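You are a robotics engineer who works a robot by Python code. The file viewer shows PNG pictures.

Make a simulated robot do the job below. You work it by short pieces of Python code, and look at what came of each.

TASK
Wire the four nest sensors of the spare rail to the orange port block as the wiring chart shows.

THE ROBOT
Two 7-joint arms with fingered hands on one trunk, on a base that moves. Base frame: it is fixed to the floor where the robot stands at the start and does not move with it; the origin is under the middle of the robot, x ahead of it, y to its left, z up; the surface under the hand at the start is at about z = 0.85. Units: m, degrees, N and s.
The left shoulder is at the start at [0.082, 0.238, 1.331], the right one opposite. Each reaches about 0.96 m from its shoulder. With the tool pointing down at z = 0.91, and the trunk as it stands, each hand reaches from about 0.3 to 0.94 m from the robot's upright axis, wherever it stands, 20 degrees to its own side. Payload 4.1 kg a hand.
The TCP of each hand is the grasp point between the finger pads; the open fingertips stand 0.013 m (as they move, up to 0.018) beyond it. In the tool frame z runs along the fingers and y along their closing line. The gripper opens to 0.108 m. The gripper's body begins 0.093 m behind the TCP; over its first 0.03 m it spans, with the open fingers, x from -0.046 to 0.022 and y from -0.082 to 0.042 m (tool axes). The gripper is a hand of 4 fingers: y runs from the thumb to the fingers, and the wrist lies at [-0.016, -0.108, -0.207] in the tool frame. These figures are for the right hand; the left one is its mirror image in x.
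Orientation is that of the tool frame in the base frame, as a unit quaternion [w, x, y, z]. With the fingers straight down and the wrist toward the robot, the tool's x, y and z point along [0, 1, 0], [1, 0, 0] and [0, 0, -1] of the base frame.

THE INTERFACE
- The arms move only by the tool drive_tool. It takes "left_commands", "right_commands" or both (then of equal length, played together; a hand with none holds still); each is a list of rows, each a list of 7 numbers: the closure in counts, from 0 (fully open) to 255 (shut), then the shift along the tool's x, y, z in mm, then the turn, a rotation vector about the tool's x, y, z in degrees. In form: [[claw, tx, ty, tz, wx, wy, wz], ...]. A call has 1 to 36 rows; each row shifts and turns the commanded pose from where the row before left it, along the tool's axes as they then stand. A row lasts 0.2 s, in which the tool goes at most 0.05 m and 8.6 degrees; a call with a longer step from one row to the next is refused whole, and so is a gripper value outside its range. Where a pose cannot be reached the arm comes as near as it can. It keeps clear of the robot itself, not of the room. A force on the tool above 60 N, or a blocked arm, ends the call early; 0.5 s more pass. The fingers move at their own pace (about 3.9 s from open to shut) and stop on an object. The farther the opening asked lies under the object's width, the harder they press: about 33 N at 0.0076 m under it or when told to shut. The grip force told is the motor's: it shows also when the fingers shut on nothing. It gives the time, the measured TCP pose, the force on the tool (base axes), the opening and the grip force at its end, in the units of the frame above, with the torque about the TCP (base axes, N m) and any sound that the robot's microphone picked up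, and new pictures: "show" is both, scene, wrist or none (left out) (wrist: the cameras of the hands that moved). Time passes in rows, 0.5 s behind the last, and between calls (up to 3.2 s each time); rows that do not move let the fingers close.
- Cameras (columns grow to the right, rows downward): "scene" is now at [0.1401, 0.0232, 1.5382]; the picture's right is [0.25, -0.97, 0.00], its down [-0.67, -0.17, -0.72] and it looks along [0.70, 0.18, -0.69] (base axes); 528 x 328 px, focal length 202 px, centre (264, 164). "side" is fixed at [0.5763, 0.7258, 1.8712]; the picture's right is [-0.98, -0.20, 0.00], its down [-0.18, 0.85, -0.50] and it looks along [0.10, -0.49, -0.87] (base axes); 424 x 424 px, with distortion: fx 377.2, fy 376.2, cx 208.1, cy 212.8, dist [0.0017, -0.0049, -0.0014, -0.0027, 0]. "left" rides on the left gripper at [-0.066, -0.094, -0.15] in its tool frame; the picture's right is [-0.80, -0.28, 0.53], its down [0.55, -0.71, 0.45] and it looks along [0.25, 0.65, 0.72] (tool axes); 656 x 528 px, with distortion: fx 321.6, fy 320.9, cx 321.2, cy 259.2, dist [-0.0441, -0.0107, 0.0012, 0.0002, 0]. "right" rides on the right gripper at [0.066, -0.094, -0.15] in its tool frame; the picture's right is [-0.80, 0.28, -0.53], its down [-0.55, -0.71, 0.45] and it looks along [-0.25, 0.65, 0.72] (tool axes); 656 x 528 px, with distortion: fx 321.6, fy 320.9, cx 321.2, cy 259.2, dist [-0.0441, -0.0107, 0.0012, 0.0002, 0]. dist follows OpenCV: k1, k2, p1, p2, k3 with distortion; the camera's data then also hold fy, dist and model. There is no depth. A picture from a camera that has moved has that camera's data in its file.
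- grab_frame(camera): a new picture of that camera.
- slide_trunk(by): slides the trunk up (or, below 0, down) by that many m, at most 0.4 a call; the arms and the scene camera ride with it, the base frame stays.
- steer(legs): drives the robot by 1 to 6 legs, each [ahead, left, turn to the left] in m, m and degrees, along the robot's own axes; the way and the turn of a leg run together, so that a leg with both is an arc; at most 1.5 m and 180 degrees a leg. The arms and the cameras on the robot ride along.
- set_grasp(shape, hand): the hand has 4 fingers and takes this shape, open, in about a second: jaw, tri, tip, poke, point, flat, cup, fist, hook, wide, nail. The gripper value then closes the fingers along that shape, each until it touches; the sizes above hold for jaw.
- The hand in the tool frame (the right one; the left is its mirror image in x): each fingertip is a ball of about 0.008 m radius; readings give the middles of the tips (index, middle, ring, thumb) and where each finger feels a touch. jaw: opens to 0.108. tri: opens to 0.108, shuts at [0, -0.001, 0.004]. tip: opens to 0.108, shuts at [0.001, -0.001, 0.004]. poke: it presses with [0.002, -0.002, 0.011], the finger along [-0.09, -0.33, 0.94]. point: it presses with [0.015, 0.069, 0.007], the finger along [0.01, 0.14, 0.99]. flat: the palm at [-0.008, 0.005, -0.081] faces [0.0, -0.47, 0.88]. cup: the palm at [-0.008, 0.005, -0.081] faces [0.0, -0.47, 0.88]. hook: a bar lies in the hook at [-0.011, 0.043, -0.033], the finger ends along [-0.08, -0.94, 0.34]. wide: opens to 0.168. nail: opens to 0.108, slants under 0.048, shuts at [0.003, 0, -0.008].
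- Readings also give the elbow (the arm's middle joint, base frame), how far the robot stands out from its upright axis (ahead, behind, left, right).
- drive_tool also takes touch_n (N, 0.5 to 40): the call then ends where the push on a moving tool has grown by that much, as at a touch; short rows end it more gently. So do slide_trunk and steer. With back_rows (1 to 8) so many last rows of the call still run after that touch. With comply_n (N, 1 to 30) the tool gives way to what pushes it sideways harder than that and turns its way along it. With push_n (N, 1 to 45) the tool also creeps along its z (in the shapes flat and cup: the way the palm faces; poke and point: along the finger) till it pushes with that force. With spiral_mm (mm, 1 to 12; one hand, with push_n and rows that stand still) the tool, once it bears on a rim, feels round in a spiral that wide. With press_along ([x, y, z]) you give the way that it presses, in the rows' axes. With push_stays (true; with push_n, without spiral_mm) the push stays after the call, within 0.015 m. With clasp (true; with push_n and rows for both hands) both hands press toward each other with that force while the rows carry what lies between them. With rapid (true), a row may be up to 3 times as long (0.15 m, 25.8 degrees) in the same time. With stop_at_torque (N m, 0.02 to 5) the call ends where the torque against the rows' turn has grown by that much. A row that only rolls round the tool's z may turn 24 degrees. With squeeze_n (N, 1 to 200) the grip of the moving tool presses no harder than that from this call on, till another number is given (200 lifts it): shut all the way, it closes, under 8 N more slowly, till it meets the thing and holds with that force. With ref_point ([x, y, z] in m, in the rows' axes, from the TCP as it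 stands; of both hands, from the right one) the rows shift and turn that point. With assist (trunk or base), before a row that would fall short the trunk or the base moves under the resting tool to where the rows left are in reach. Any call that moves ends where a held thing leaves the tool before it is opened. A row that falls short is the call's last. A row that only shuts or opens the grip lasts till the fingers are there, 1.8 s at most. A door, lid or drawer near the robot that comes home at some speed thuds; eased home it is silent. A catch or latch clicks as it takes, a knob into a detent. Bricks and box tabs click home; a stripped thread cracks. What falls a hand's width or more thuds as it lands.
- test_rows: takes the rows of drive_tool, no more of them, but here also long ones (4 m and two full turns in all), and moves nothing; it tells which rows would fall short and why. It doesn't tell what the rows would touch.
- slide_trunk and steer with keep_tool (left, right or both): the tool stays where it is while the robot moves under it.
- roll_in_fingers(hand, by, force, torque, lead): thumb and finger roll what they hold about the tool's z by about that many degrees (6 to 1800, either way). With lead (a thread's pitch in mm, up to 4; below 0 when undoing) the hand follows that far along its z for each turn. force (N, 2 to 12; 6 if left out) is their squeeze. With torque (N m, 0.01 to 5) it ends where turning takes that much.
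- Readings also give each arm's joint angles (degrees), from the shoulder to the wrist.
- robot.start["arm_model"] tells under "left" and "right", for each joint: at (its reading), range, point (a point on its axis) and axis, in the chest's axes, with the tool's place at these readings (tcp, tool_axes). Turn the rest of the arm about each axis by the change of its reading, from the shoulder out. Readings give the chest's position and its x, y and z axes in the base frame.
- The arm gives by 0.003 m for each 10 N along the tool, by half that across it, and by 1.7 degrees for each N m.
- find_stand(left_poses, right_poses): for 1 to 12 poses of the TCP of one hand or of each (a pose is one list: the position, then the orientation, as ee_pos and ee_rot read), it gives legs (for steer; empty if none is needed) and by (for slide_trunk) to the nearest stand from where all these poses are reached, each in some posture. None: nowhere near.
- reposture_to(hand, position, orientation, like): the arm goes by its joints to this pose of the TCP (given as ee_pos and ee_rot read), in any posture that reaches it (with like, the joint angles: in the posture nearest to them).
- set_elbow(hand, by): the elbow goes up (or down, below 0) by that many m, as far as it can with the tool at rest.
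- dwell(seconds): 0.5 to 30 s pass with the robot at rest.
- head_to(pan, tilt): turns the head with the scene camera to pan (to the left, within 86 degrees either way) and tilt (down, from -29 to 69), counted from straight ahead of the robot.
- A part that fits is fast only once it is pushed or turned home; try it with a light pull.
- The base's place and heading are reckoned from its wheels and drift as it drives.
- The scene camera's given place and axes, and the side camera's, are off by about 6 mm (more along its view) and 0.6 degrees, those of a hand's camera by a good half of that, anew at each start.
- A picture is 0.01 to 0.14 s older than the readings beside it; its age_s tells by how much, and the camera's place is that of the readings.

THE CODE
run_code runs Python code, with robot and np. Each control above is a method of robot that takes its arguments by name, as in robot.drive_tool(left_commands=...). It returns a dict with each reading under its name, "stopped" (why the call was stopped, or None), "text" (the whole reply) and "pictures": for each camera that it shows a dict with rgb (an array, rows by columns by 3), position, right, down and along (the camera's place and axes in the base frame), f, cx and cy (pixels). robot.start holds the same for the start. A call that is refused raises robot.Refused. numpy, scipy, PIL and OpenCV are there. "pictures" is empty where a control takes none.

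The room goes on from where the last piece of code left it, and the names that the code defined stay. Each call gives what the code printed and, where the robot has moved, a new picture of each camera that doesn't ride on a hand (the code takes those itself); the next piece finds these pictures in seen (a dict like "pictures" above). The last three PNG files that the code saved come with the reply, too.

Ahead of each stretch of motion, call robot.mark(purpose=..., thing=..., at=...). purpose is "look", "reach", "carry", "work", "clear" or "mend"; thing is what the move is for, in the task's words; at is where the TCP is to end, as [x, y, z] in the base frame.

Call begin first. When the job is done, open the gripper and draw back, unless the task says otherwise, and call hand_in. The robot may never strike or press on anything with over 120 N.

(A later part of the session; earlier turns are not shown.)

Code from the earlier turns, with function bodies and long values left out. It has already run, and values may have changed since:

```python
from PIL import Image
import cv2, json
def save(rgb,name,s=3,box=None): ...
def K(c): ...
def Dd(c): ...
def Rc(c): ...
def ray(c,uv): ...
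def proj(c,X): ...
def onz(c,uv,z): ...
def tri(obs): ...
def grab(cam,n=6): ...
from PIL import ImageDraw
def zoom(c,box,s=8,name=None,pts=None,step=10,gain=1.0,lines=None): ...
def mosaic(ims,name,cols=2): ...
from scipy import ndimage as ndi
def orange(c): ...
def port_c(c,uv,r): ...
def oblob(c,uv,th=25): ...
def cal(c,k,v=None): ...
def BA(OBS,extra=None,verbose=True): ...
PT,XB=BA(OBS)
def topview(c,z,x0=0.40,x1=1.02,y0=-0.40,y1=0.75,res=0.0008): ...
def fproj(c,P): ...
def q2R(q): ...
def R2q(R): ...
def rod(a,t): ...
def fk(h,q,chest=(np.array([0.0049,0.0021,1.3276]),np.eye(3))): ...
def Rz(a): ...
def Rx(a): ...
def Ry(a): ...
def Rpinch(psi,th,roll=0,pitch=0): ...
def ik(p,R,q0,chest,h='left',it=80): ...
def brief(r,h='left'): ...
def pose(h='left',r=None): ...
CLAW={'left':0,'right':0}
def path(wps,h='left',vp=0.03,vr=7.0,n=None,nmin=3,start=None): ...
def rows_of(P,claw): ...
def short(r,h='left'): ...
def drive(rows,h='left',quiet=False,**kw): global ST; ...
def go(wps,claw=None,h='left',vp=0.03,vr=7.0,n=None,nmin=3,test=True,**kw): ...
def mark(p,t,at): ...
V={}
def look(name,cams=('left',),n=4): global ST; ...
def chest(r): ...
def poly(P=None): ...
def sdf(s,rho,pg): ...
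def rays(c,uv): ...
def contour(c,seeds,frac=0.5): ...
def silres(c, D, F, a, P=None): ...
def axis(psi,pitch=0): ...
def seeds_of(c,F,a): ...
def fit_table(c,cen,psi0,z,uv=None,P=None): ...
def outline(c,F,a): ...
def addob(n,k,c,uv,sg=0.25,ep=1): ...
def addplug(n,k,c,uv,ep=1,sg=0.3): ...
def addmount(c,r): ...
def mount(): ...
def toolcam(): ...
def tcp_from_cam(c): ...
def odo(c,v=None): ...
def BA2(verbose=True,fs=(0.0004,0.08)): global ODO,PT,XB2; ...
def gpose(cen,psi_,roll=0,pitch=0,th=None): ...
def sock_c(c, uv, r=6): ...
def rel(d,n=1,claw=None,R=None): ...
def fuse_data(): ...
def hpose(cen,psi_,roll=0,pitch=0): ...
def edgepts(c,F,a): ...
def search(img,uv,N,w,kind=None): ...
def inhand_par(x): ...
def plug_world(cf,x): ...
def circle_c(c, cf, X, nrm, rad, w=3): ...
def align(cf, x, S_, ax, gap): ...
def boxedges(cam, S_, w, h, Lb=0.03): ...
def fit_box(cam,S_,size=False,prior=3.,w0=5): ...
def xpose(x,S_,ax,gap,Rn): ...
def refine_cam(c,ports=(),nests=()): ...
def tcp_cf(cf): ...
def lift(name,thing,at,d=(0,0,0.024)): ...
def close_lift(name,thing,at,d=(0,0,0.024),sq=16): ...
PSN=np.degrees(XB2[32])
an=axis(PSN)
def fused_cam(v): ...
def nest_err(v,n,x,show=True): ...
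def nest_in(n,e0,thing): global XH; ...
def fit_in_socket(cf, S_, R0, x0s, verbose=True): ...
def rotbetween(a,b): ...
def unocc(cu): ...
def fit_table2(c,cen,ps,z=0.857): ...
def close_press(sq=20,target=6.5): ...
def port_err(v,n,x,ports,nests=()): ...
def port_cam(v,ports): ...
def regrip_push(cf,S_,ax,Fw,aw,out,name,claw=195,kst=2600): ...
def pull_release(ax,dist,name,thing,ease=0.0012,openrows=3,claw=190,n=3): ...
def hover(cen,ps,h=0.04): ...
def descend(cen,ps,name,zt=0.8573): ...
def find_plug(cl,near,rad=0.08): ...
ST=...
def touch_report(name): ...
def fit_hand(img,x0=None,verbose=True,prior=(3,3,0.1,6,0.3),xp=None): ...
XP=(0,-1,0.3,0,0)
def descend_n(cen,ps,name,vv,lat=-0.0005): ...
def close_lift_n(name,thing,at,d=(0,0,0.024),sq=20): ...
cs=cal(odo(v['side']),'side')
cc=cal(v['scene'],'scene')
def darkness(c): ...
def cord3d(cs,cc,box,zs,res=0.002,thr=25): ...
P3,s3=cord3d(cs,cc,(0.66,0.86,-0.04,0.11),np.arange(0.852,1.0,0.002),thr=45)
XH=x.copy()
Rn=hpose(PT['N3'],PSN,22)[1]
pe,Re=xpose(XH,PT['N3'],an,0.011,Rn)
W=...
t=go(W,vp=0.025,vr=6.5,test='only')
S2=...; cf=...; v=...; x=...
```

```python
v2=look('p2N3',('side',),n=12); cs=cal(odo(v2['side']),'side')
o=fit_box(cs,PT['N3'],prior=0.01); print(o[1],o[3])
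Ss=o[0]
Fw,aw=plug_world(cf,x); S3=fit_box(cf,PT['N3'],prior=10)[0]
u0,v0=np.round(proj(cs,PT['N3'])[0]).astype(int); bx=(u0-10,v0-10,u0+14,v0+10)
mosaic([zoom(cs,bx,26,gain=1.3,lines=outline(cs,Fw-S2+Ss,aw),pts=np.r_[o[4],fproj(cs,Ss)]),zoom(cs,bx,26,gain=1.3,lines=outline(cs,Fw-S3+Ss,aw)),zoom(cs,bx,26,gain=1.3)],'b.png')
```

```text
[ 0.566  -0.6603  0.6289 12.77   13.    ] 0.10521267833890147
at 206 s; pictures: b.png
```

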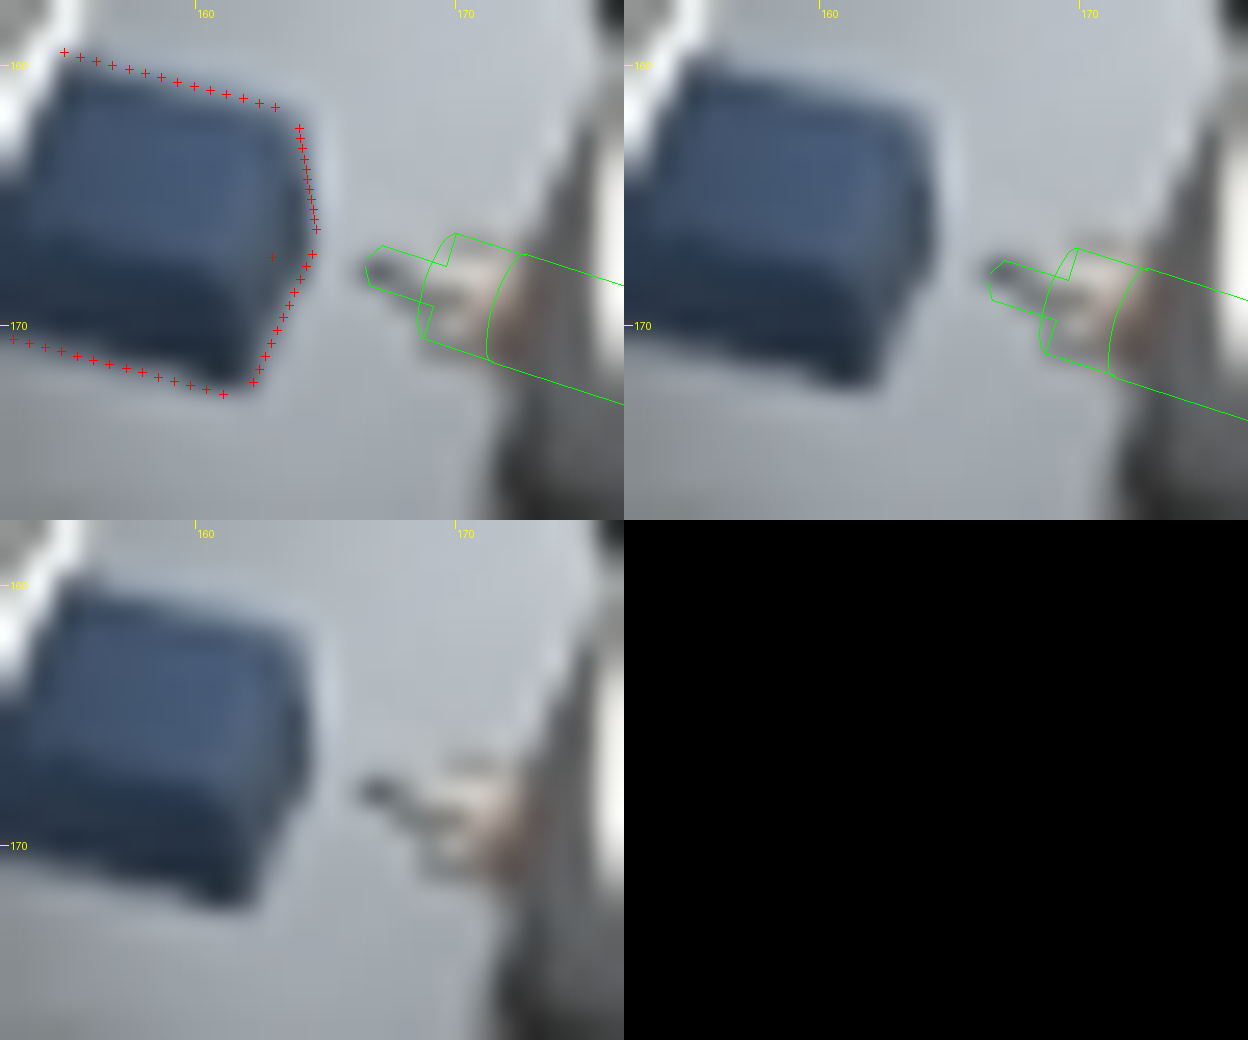

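```python
XH=x.copy()
nest_in('N3',(-11.7,-0.7,1.3),'plug for nest 3 sensor')
v=V['iN3']; x,im=fit_hand(v['left']['rgb'],x0=XH,xp=(0,-1,0.8,0,0),prior=(3,3,0.1,6,1)); cf,S2=nest_err(v,'N3',x)
```

```text
box prior 0.01 shift [1.3263 0.4705 0.2483] depth -0.0 res 0.18 tip err [-2.7796 -0.3268  1.4788]
box prior 10 shift [1.1229 0.2124 1.9891] depth -1.77 res 0.09 tip err [-2.603  -0.0498 -0.262 ]
axis [ 0.9984 -0.0526  0.0213]
e [-2.6913 -0.1883  0.6084]
t 208.9 stop stopped in row 9 (left hand): the force on the tool changed by as much as was asked; the commanded pose now lies on the row's line, as far along as the tool got p [0.8316 0.072  0.9149] F [0.9, 0.3, 0.7] T [0.01, -0.04, -0.03] w 0.0086 g 19.8
   tips [-0.0034, 0.0117, -0.0077] [-0.002, -0.0123, -0.0084] q [26.7, 15.7, -29.0, 98.3, 2.9, -109.0, 135.0] elb [0.47 0.22 1.01] base [0.1659, -0.0644, -5.7] 1.328
   > left_touch: [[-0.0022, 0.0063, -0.0066], -, -, [-0.0017, -0.0066, -0.0085]]
   > left joints allow a turn about the tool's z of: [360.0, -30.0]
   > stopped in row 9 (left hand): the force on the tool changed by as much as was asked; the commanded pose now lies on the row's line, as far along as the tool got
in hand (along,left,up mm; yaw,pitch deg) [ 0.73 -0.09  0.8  -0.15  0.21] score 20.3
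box prior 0.01 shift [ 3.6227 -0.0063  0.3687] depth -0.0 res 0.26 tip err [0.8042 0.1041 0.8222]
box prior 10 shift [ 1.7195 -0.1806  2.3343] depth -2.15 res 0.12 tip err [ 2.6805  0.4674 -1.1434]
axis [ 1.     -0.0009 -0.0042]
at 209 s; pictures: scene, side, a.png, b.png
```

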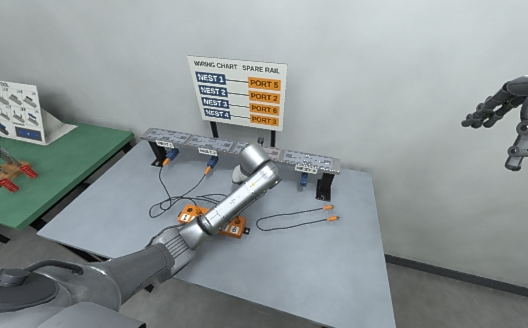

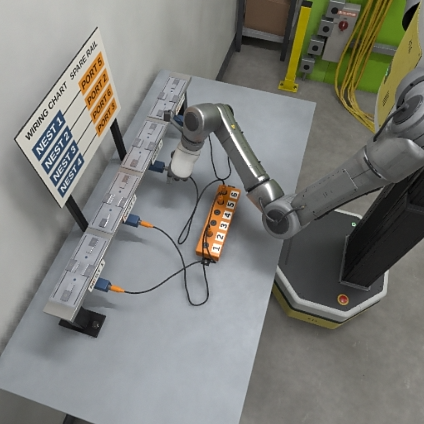

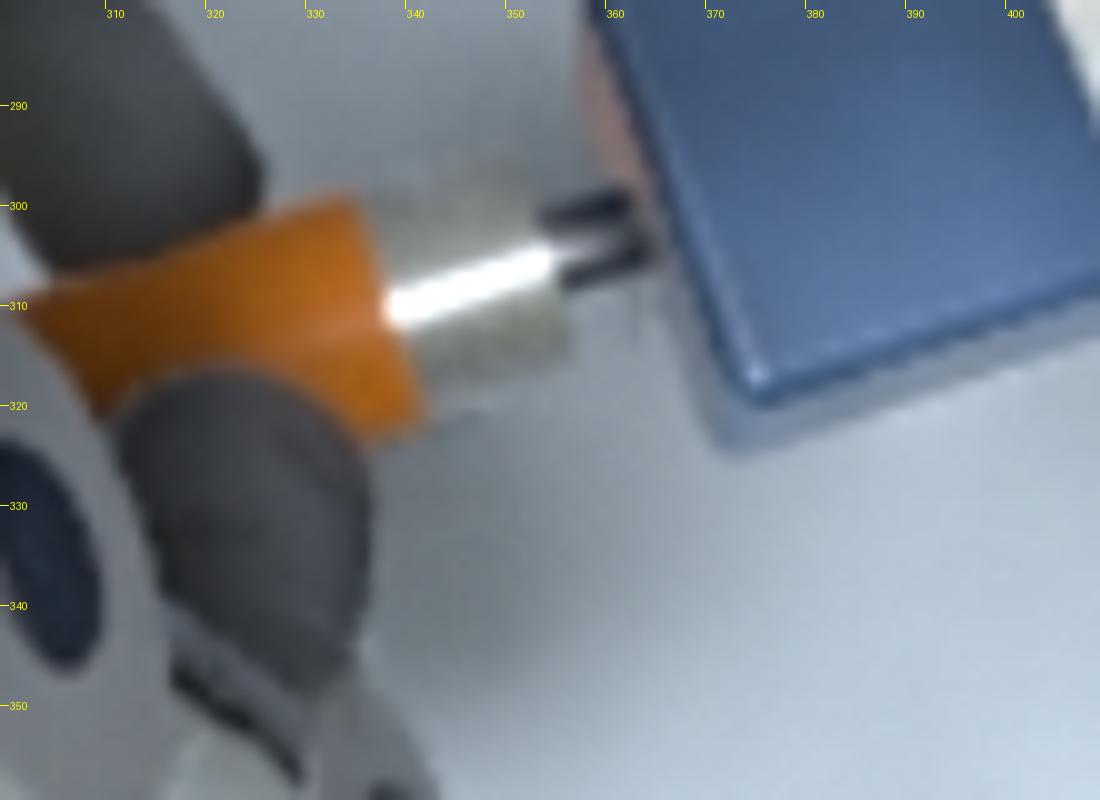

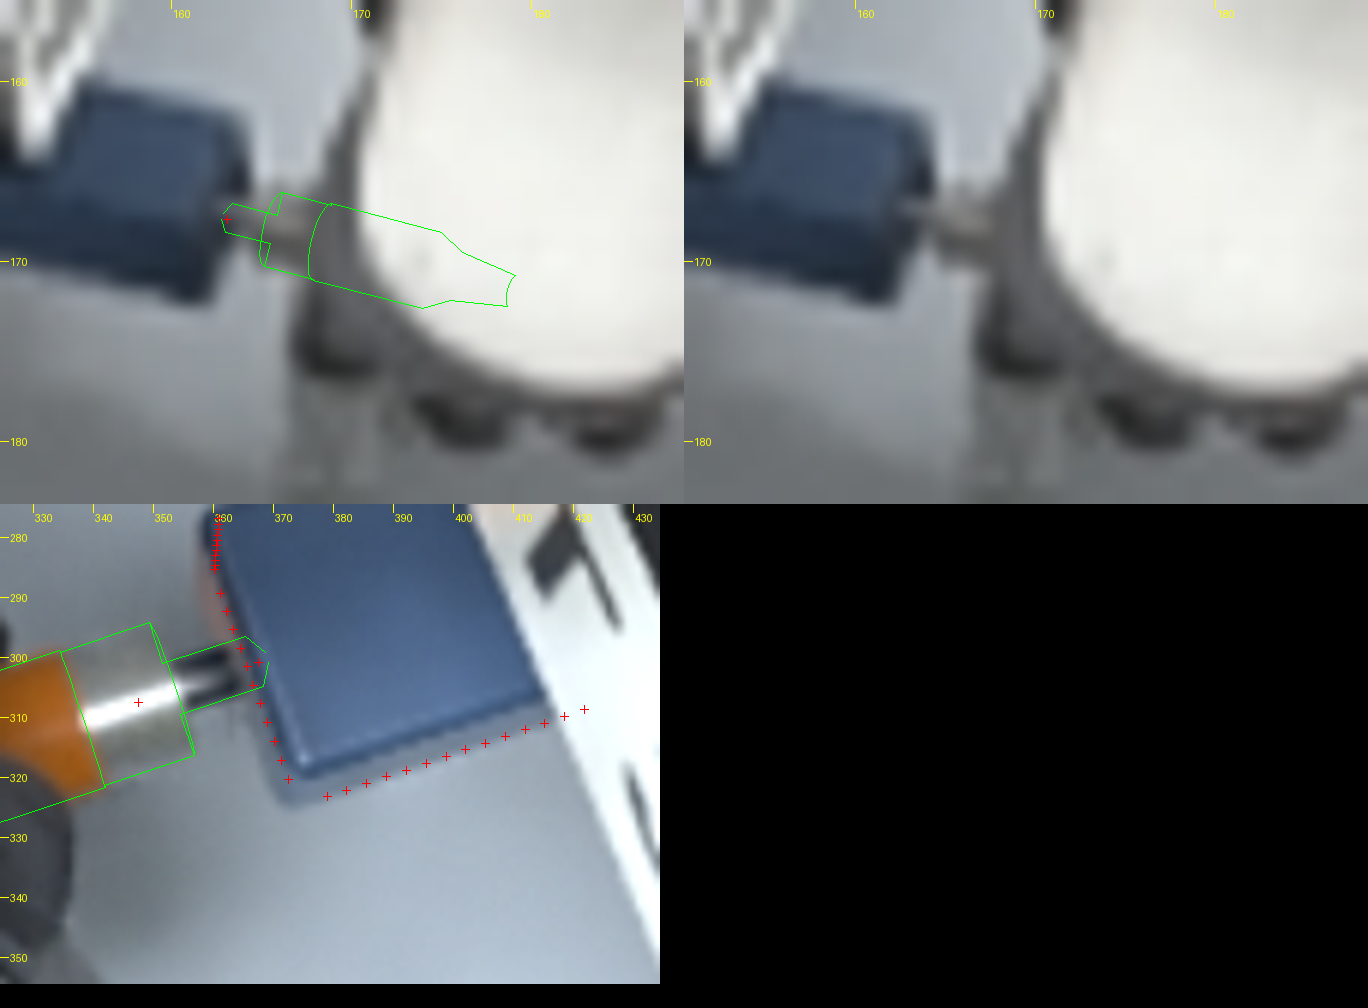

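```python
mark('work','plug for nest 3 sensor',pose()[0]+0.007*an)
r=drive(rel(0.013*an,9),touch_n=22)
v=look('sN3',('left','side')); zoom(v['left'],(300,275,410,360),9,'a.png',gain=1.6)
```

```text
t 211.2 stop None p [0.8387 0.0707 0.915 ] F [-13.4, 0.1, 0.7] T [-0.02, -0.1, 0.02] w 0.0094 g 20.1
   tips [-0.004, 0.0111, -0.0084] [-0.0024, -0.0117, -0.0096] q [27.9, 15.5, -28.7, 96.2, 3.3, -108.2, 134.6] elb [0.48 0.21 1.01] base [0.1658, -0.0644, -5.7] 1.3284
   > left_touch: [[-0.0034, 0.0058, -0.0062], -, -, [-0.002, -0.0072, -0.0068]]
   > left joints allow a turn about the tool's z of: [360.0, -20.0]
   > heard: snap
at 211 s; pictures: scene, side, a.png
```

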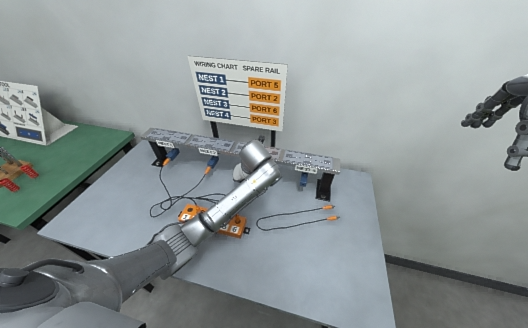

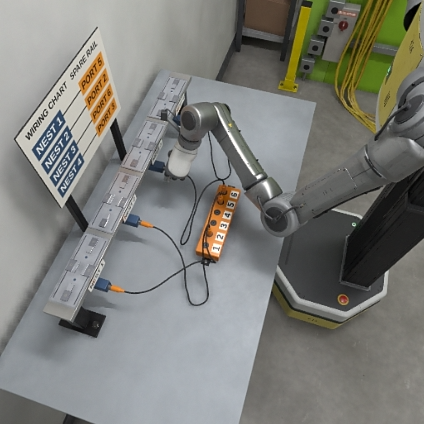

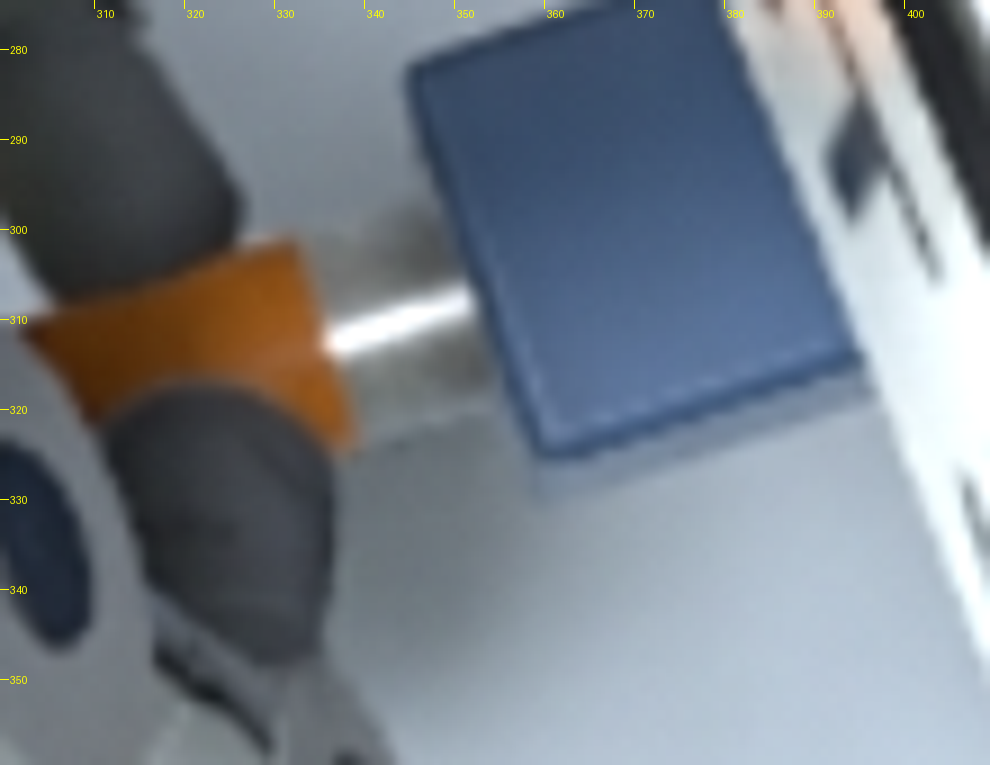

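```python
ok=pull_release(an,(13.4+3)/2100,'uN3','plug in nest 3 sensor',claw=196,openrows=4); print(ok); short(ST)
```

```text
t 212.8 stop None p [0.8372 0.0721 0.9143] F [7.6, -0.7, 1.6] T [0.03, 0.01, -0.02] w 0.0084 g 19.8
   tips [-0.0031, 0.0108, -0.0078] [-0.0016, -0.0117, -0.0095] q [27.3, 15.5, -28.7, 97.4, 2.8, -108.6, 134.6] elb [0.47 0.22 1.01] base [0.166, -0.0644, -5.7] 1.3283
   > left_mean force: [6.75, -0.78, 1.22]
   > left_touch: [[-0.0022, 0.0058, -0.0062], -, -, [-0.0008, -0.0072, -0.0076]]
   > right_mean force: [-0.02, 0.06, 0.46]
   > left joints allow a turn about the tool's z of: [360.0, -30.0]
pull 7.631921326957125 6.794137766066066
True
t 214.3 stop None p [0.8365 0.0725 0.9135] F [0.0, -0.1, 0.3] T [0.01, 0.0, 0.02] w 0.0269 g 0.0
   tips [-0.0013, 0.0202, -0.0084] [0.0006, -0.0222, -0.0088] q [27.3, 15.4, -28.6, 97.1, 2.9, -108.5, 134.5] elb [0.47 0.21 1.01] base [0.1658, -0.0644, -5.7] 1.3277
   > left_mean force: [0.86, 0.05, 0.26]
   > right_mean force: [0.08, -0.08, -0.15]
   > left joints allow a turn about the tool's z of: [360.0, -30.0]
at 214 s; pictures: scene, side, a.png, c.png
```

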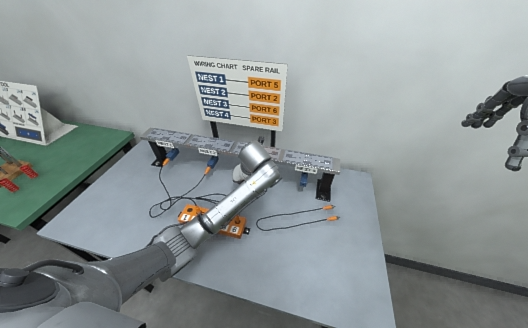

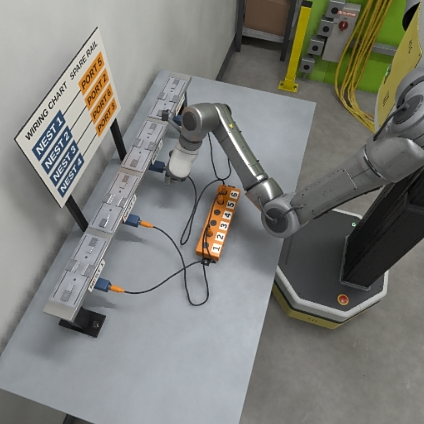

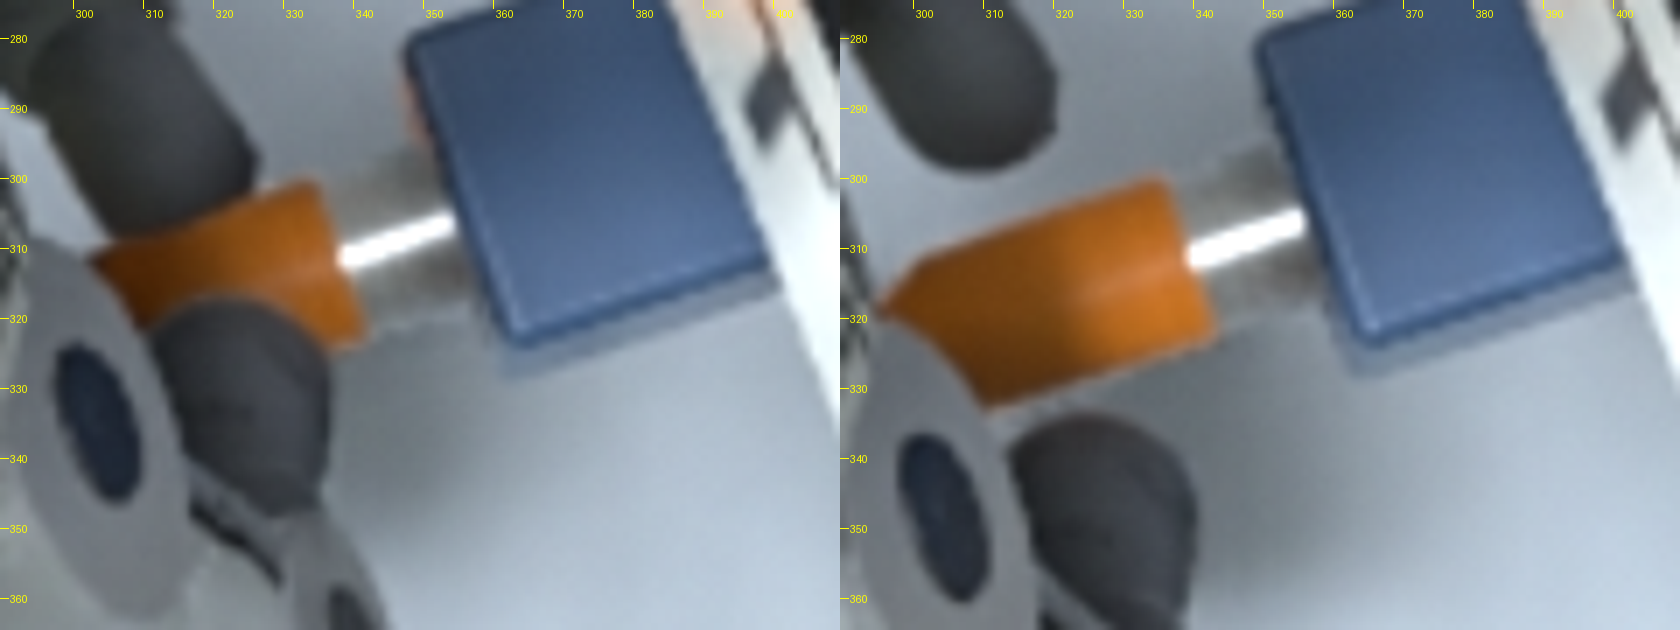

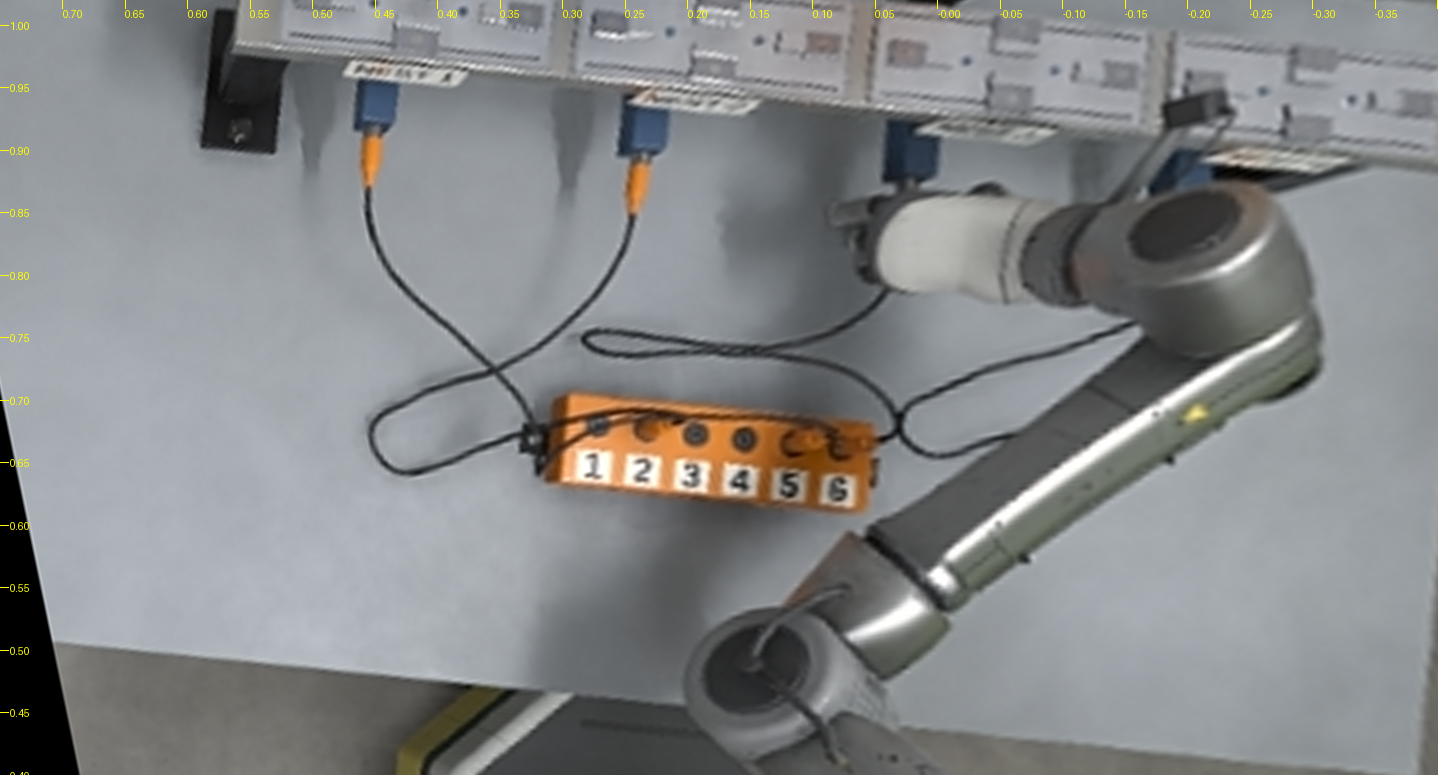

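```python
v=V['l2D1']; cs=cal(odo(v['side']),'side'); cc=cal(V['uN3o']['scene'],'scene')
c6=port_cam(V['p2P6'],['P3','P4','P6'])
mosaic([topview(cs,0.856,0.72,0.92,-0.30,-0.10,0.0003),topview(cc,0.856,0.72,0.92,-0.30,-0.10,0.0003),zoom(c6,(240,0,340,100),6,gain=1.8,pts=fproj(c6,[[0.825,-0.19,0.85],[0.825,-0.19,0.856],[0.82,-0.253,0.85],[0.82,-0.253,0.856]]))],'b.png')
b=find_plug(cc,(0.789,-0.24),0.03); print(fit_table(cc,b[2],-71,0.857,b[1])[:2])
cen=np.array([0.7892,-0.2400,0.857]); ps=-71.5
p0,R0=pose()
W=[(p0+0.04*np.array([-0.42,0.3,0.85]),R0),hpose([0.785,-0.03,0.985],-25,15),hpose([0.765,-0.19,0.94],-60,3),hover(cen,ps,0.04)]
t=go(W,196,test='only',vp=0.035,vr=7.5)
for roll in (20,30,40,50):
    pn,Rn=hpose(PT['N4']-0.04*an,PSN,roll)
    P=[pose()]+W+[hpose(cen,ps),hpose(cen+[0,0,0.03],ps),hpose([0.775,-0.18,0.91],-35,roll*0.6),(pn,Rn),(pn+0.028*an,Rn)]
    t=robot.test_rows(left_commands=rows_of(P,196)); print(roll,t['text'][:500])
```

```text
cam refine 3 [ 0.06 -1.51 -0.27] [ 0.   0.1 -0.1 -0.1  0.1 -0.1]
(array([ 0.7888, -0.2409,  0.857 ]), np.float64(-71.36381318534364))
test: every row is in reach
left fingertips at the last pose, as now bent (base frame): [[0.792, -0.238, 0.902], [0.76, -0.222, 0.938], [0.749, -0.204, 0.939], [0.752, -0.251, 0.901]] 14
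20 every row is in reach
left fingertips at the last pose, as now bent (base frame): [[0.826, -0.109, 0.917], [0.799, -0.118, 0.96], [0.779, -0.12, 0.963], [0.821, -0.148, 0.931]]
30 every row is in reach
left fingertips at the last pose, as now bent (base frame): [[0.826, -0.11, 0.913], [0.8, -0.112, 0.957], [0.779, -0.113, 0.961], [0.821, -0.146, 0.934]]
40 every row is in reach
left fingertips at the last pose, as now bent (base frame): [[0.825, -0.111, 0.91], [0.8, -0.105, 0.954], [0.78, -0.106, 0.959], [0.822, -0.144, 0.937]]
50 every row is in reach
left fingertips at the last pose, as now bent (base frame): [[0.825, -0.114, 0.907], [0.801, -0.1, 0.95], [0.781, -0.1, 0.955], [0.822, -0.141, 0.939]]
at 214 s; pictures: scene, side, b.png
```

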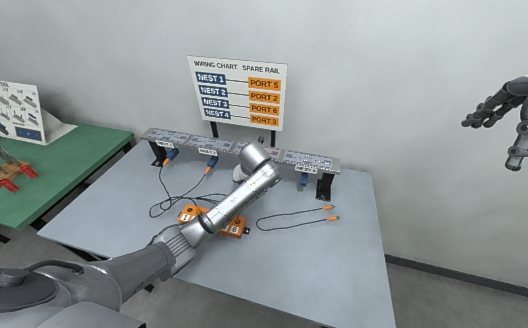

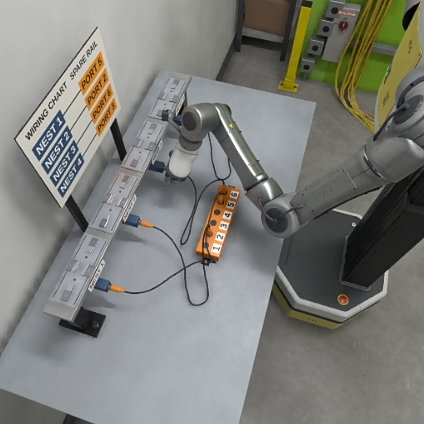

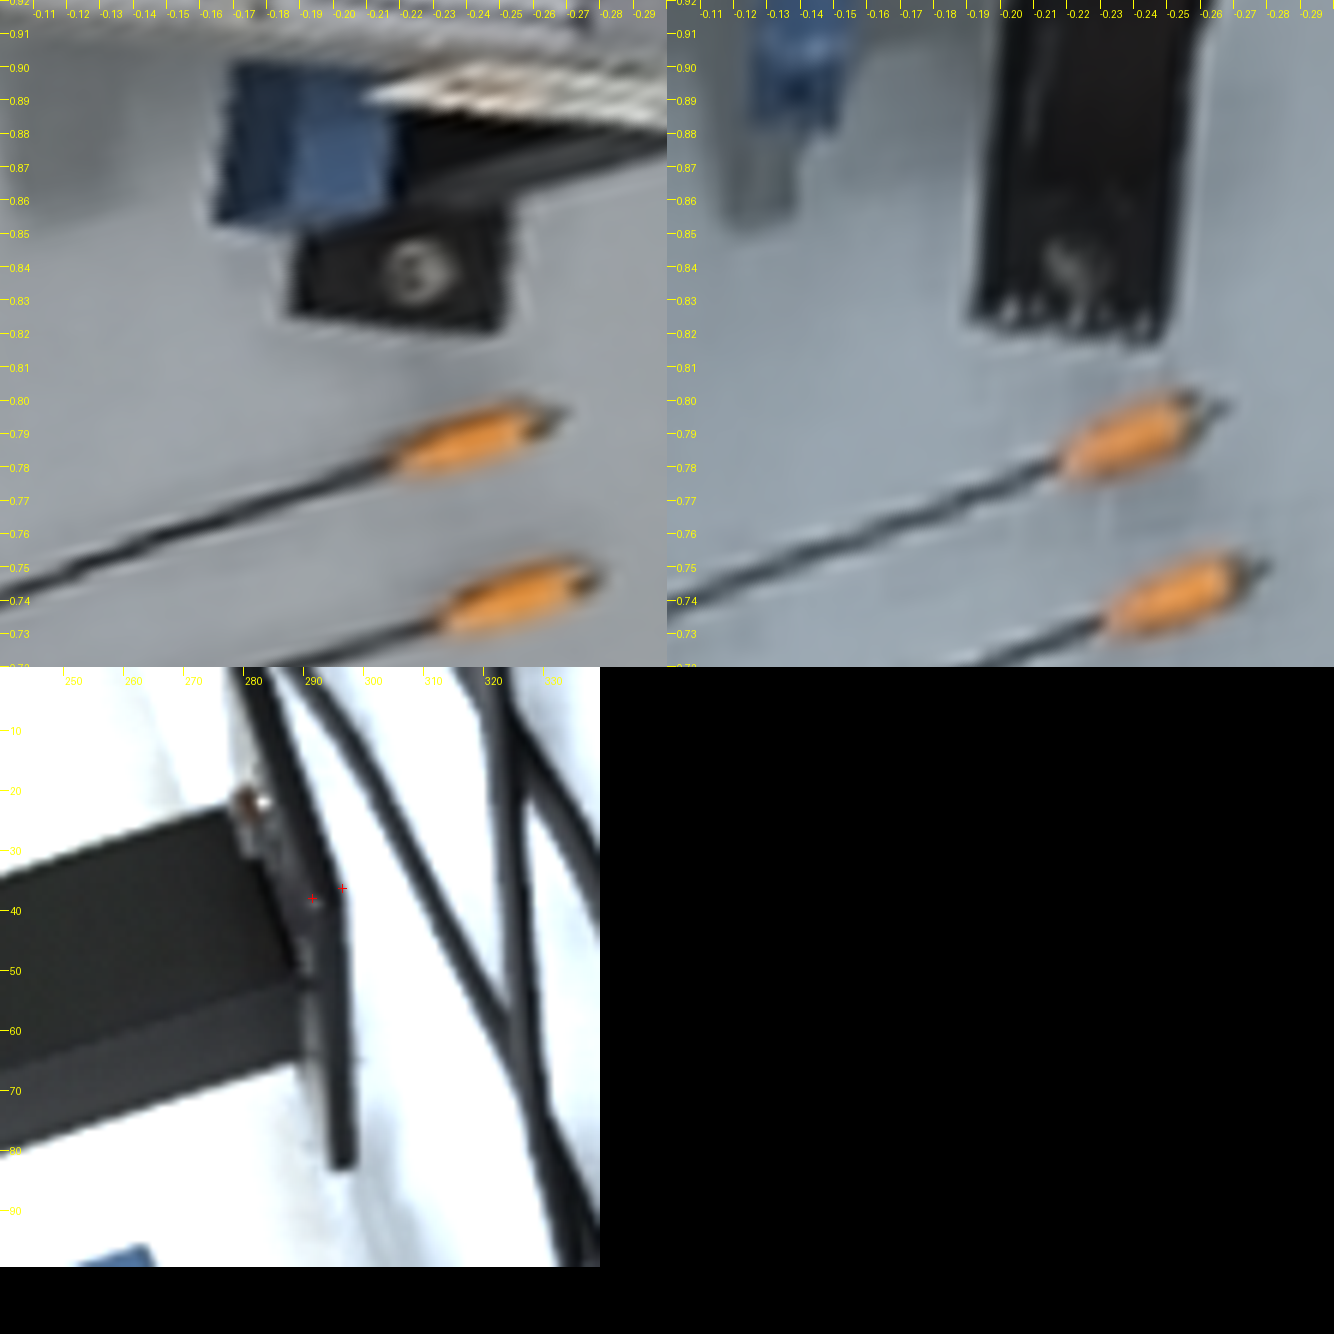

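```python
v=V['uP6o']; cs=cal(odo(v['side']),'side'); cc=cal(v['scene'],'scene'); p_,R_=tcp_cf(fused_cam(v))
def toolplane(c,x0):
    ys=np.arange(-0.09,0.09,0.0003); zs=np.arange(-0.13,0.02,0.0003); Zg,Yg=np.meshgrid(zs,ys,indexing='ij')
    P=np.stack([np.full(Zg.size,x0),Yg.ravel(),Zg.ravel()],1)@R_.T+p_
    uv=fproj(c,P).reshape(*Zg.shape,2).astype(np.float32)
    im=Image.fromarray(np.clip(cv2.remap(np.asarray(c['rgb'],np.float32),uv[...,0],uv[...,1],cv2.INTER_CUBIC),0,255).astype(np.uint8)); d=ImageDraw.Draw(im)
    for y in np.arange(-0.08,0.09,0.01): d.line([(y+0.09)/0.0003,0,(y+0.09)/0.0003,8],fill=(255,255,0)); d.text(((y+0.09)/0.0003,8),'%d'%round(y*1000),fill=(255,0,0))
    for z in np.arange(-0.12,0.02,0.01): d.line([0,(z+0.13)/0.0003,8,(z+0.13)/0.0003],fill=(255,255,0)); d.text((10,(z+0.13)/0.0003-5),'%d'%round(z*1000),fill=(255,0,0))
    return im
mosaic([toolplane(cs,0.005),toolplane(cc,0.005)],'b.png')
v=V['uN3o']; cs=cal(odo(v['side']),'side'); p_,R_=tcp_cf(fused_cam(v))
q=np.array([0.85,0.087,0.854]); d=cs['position']-q
for z in (0.92,0.93,0.94,0.95,0.96): print(z,R_.T@(q+d*(z-0.854)/d[2]-p_))
print(onz(c6,(289,50),0.856),onz(c6,(290,65),0.856))
for xx in (0.85,0.855,0.86): print(xx,fproj(c6,[[xx,-0.205,0.856]]))
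```

```text
0.92 [-0.0024  0.0505 -0.0276]
0.93 [-0.0037  0.0527 -0.0395]
0.94 [-0.0049  0.0548 -0.0514]
0.95 [-0.0062  0.057  -0.0633]
0.96 [-0.0075  0.0592 -0.0751]
[ 0.8751 -0.2119  0.856 ] [ 0.9144 -0.2173  0.856 ]
0.85 [[289.1753  41.4726]]
0.855 [[289.4905  44.2408]]
0.86 [[289.7986  46.9453]]
at 214 s; pictures: b.png
```

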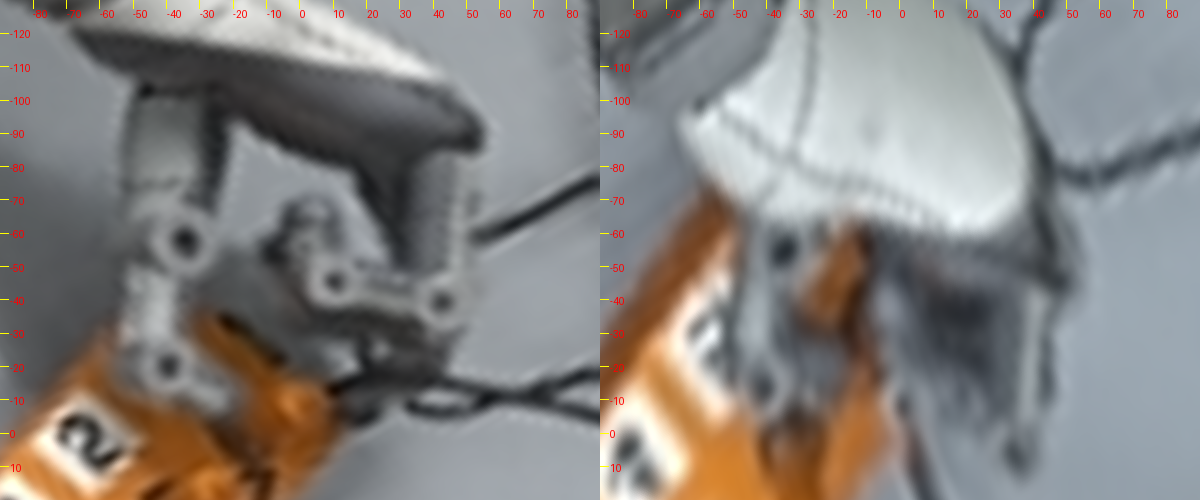

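```python
v=V['tD1']; tc=cal(toolcam(),'left'); tc['rgb']=v['left']['rgb']
L=[]
for lat in (-49.7,48.7):
    F,a=inhand_par(np.array([0,lat,0.3,0,0])); L+=outline(tc,F,a)
zoom(tc,(230,200,420,460),4,'a.png',gain=1.3,lines=L,step=20,pts=fproj(tc,[[-0.007,-0.040,-0.020],[-0.009,-0.035,-0.058],[-0.004,-0.05,-0.02]]))
```

```text
at 214 s; pictures: a.png
```

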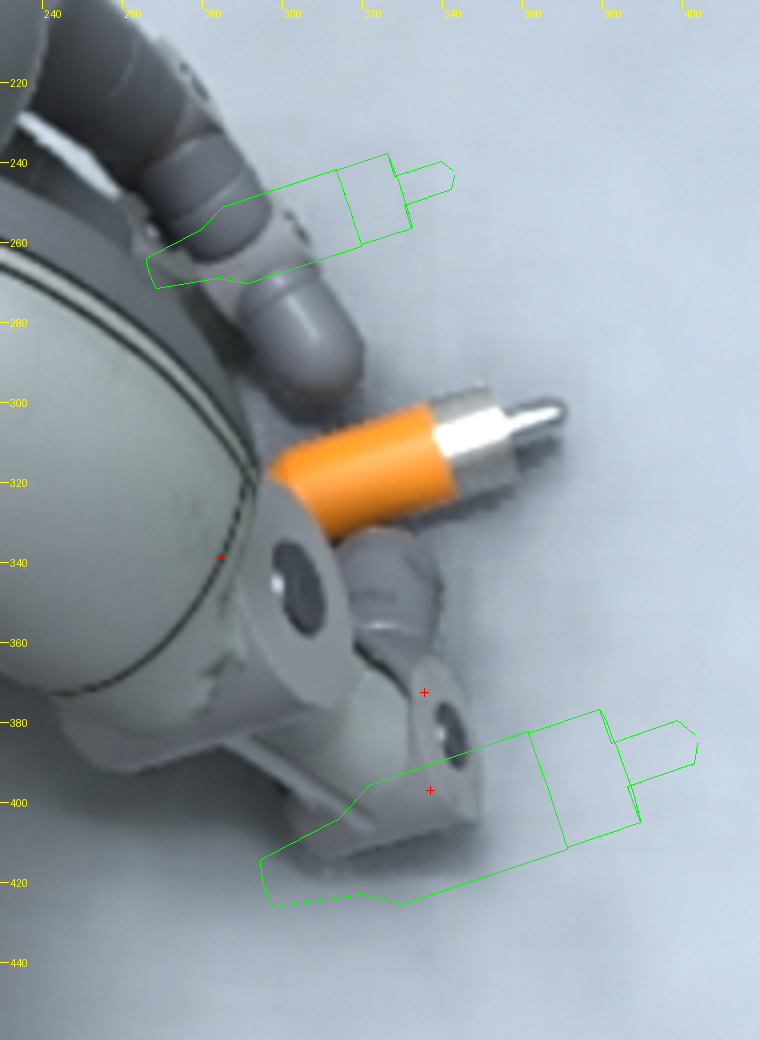

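```python
cen=np.array([0.7425,-0.2540,0.857]); ps=-70.
p0,R0=pose()
W=[(p0+0.04*np.array([-0.42,0.3,0.85]),R0),hpose([0.785,-0.02,0.985],-22,16),hpose([0.735,-0.19,0.94],-58,3),hover(cen,ps,0.04)]
PS3=-163
WC=[hpose([0.665,-0.235,0.90],-108,0,5),hpose([0.595,-0.115,0.918],-145,0,32),hpose([0.585,0.05,0.928],-160,0,68),hpose([0.615,0.18,0.928],PS3,0,90),hpose(PT['P3']+[0,0,0.04],PS3,0,90)]
P=[pose()]+W+[hpose(cen,ps),hpose(cen+[0,0,0.03],ps)]+WC+[hpose(PT['P3']+[0,0,0.012],PS3,0,90)]
t=robot.test_rows(left_commands=rows_of(P,196)); print(t['text'][:600])
t2=go(W,196,test='only',vp=0.035,vr=7.5)
if 'every row' in t['text'] and 'every row' in t2['text']:
    mark('reach','plug for port 3',hpose(cen,ps)[0])
    r=go(W,[196]*6+[203],test=False,vp=0.035,vr=7.5)
    v=look('hC2',('left','side')); addmount(v['left'],ST)
    cf=fused_cam(v)
    c2,ps2,e_,n_=fit_table2(cf,cen,ps); c2,ps2,e_,n_=fit_table2(cf,c2,ps2); print(c2,ps2,e_,n_)
    a_=axis(ps2); u0,v0=np.round(proj(cf,c2)[0]).astype(int)
    zoom(cf,(u0-60,v0-80,u0+60,v0+50),6,'a.png',gain=1.2,lines=outline(cf,c2+0.0105*a_,a_))
    topview(cal(odo(v['side']),'side'),0.854).save('c.png')
```

```text
every row is in reach
left fingertips at the last pose, as now bent (base frame): [[0.673, 0.187, 0.896], [0.631, 0.201, 0.922], [0.628, 0.205, 0.942], [0.661, 0.227, 0.897]]
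test: every row is in reach
left fingertips at the last pose, as now bent (base frame): [[0.746, -0.252, 0.901], [0.713, -0.237, 0.937], [0.701, -0.22, 0.939], [0.706, -0.266, 0.901]] 15
t 217.8 stop None p [ 0.7274 -0.2619  0.8922] F [-0.1, 0.3, 0.3] T [-0.01, -0.01, -0.03] w 0.0226 g 0.0
   tips [-0.0017, 0.0191, -0.0083] [0.0003, -0.0204, -0.0087] q [53.7, 10.2, -86.3, 92.5, 9.5, -89.0, 134.8] elb [0.58 0.12 1.1 ] base [0.1659, -0.0644, -5.7] 1.3276
   > left joints allow a turn about the tool's z of: [350.0, -80.0]
[ 0.7422 -0.251   0.857 ] -70.50319643351362 0.08053730692640615 63
at 218 s; pictures: scene, side, a.png, c.png
```

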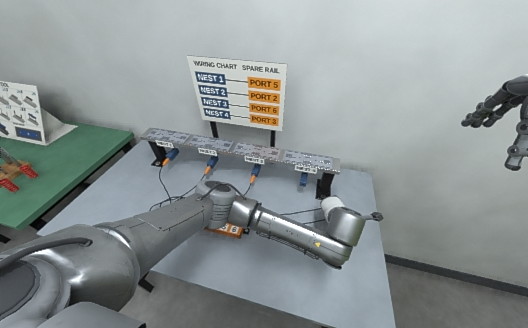

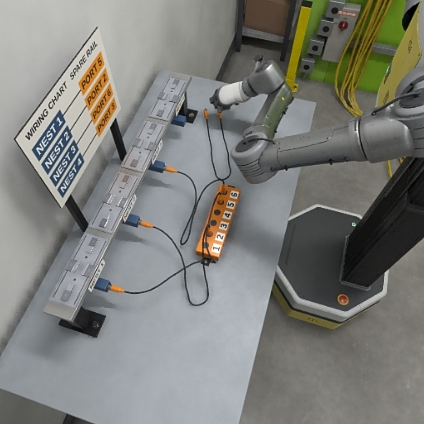

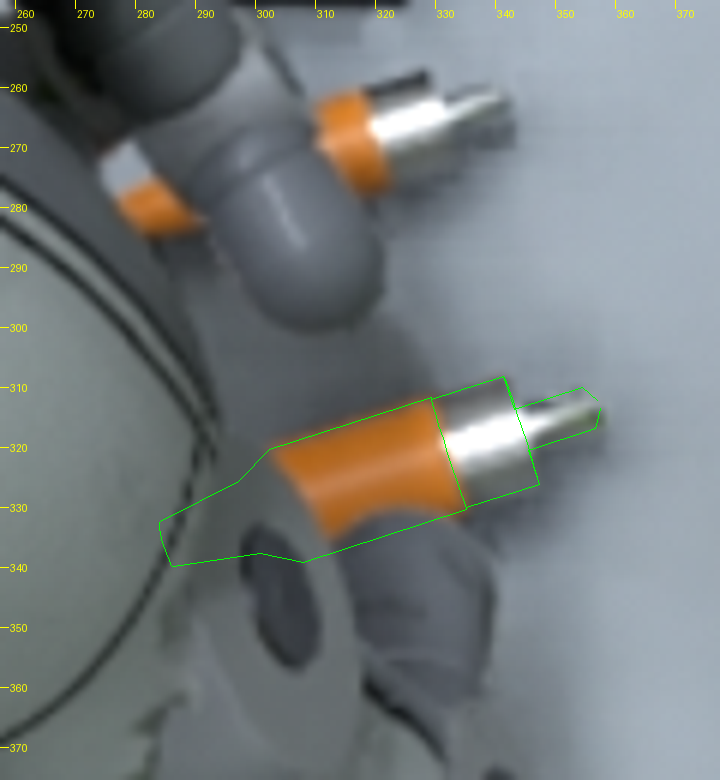

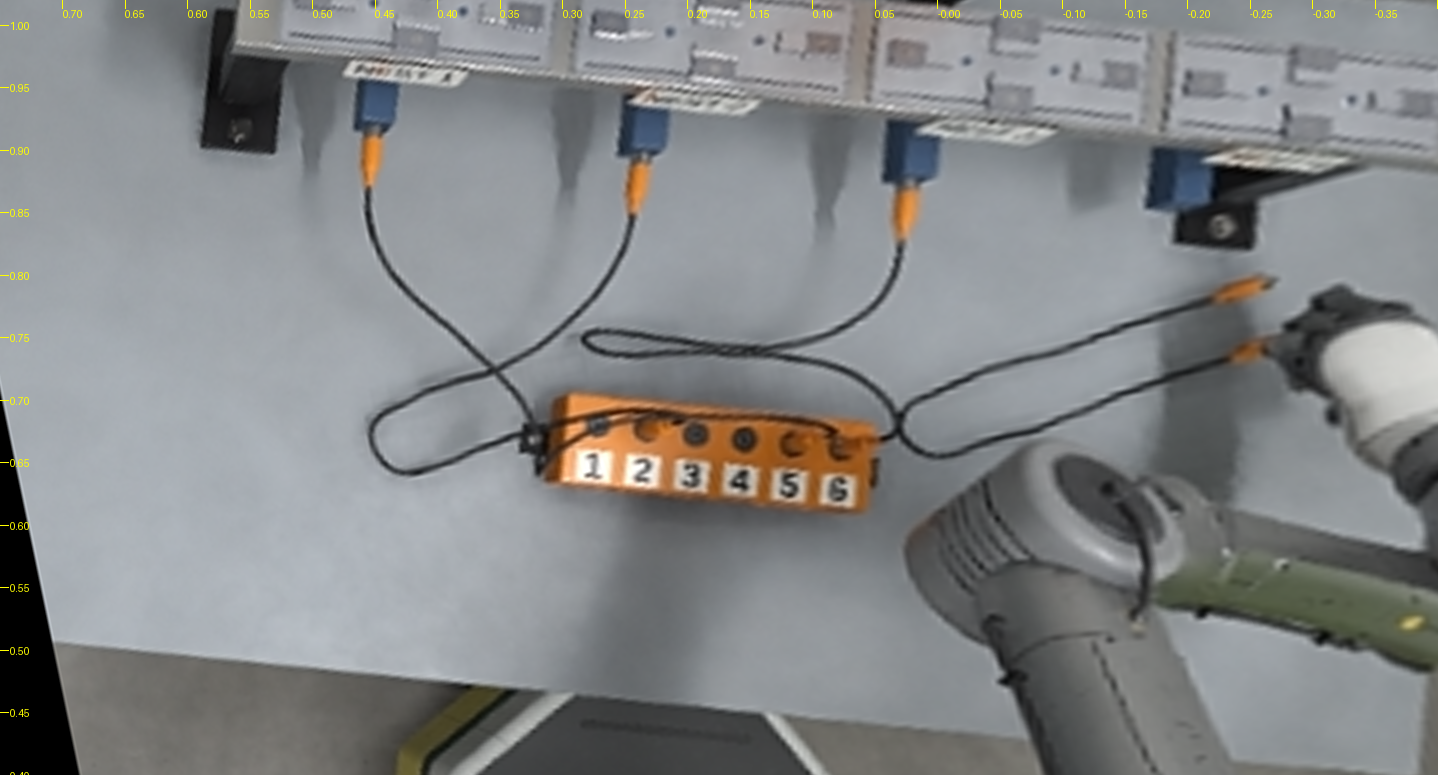

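```python
def descend_n(cen,ps,name,vv,lat=-0.0005):
    cen=np.r_[cen[:2],0.857]+Rz(ps)@np.array([0.0012,lat,0]); p,R=hpose(cen,ps)
    st=tcp_cf(fused_cam(vv))
    P=path([(p+[0,0,0.020],R),(p+[0,0,0.003],R)],vp=0.014,start=st)
    drive(rows_of(P,CLAW['left']),quiet=True)
    r=drive(rel([0,0,-0.007],7),touch_n=2.2)
    return touch_report(name)
o,im=descend_n(c2,ps2,'tC2',V['hC2'],lat=-0.0008); im.save('a.png')
```

```text
Traceback (most recent call last):
  File "code102", line 8, in <module>
    o,im=descend_n(c2,ps2,'tC2',V['hC2'],lat=-0.0008); im.save('a.png')
         ~~~~~~~~~^^^^^^^^^^^^^^^^^^^^^^^^^^^^^^^^^^^
  File "code102", line 3, in descend_n
    st=tcp_cf(fused_cam(vv))
  File "code43", line 20, in tcp_cf
    tc=cal(toolcam(),'left'); Rw=Rc(cf).T@Rc(tc); return cf['position']-Rw@tc['position'],Rw
           ~~~~~~~^^
  File "code14", line 11, in toolcam
    t,M=mount(); d=dict(L); d['position']=t; d['right'],d['down'],d['along']=M; return d
                   ~~~~^^^
ValueError: dictionary update sequence element #0 has length 9; 2 is required
at 218 s; pictures: none, as the robot has not moved
```

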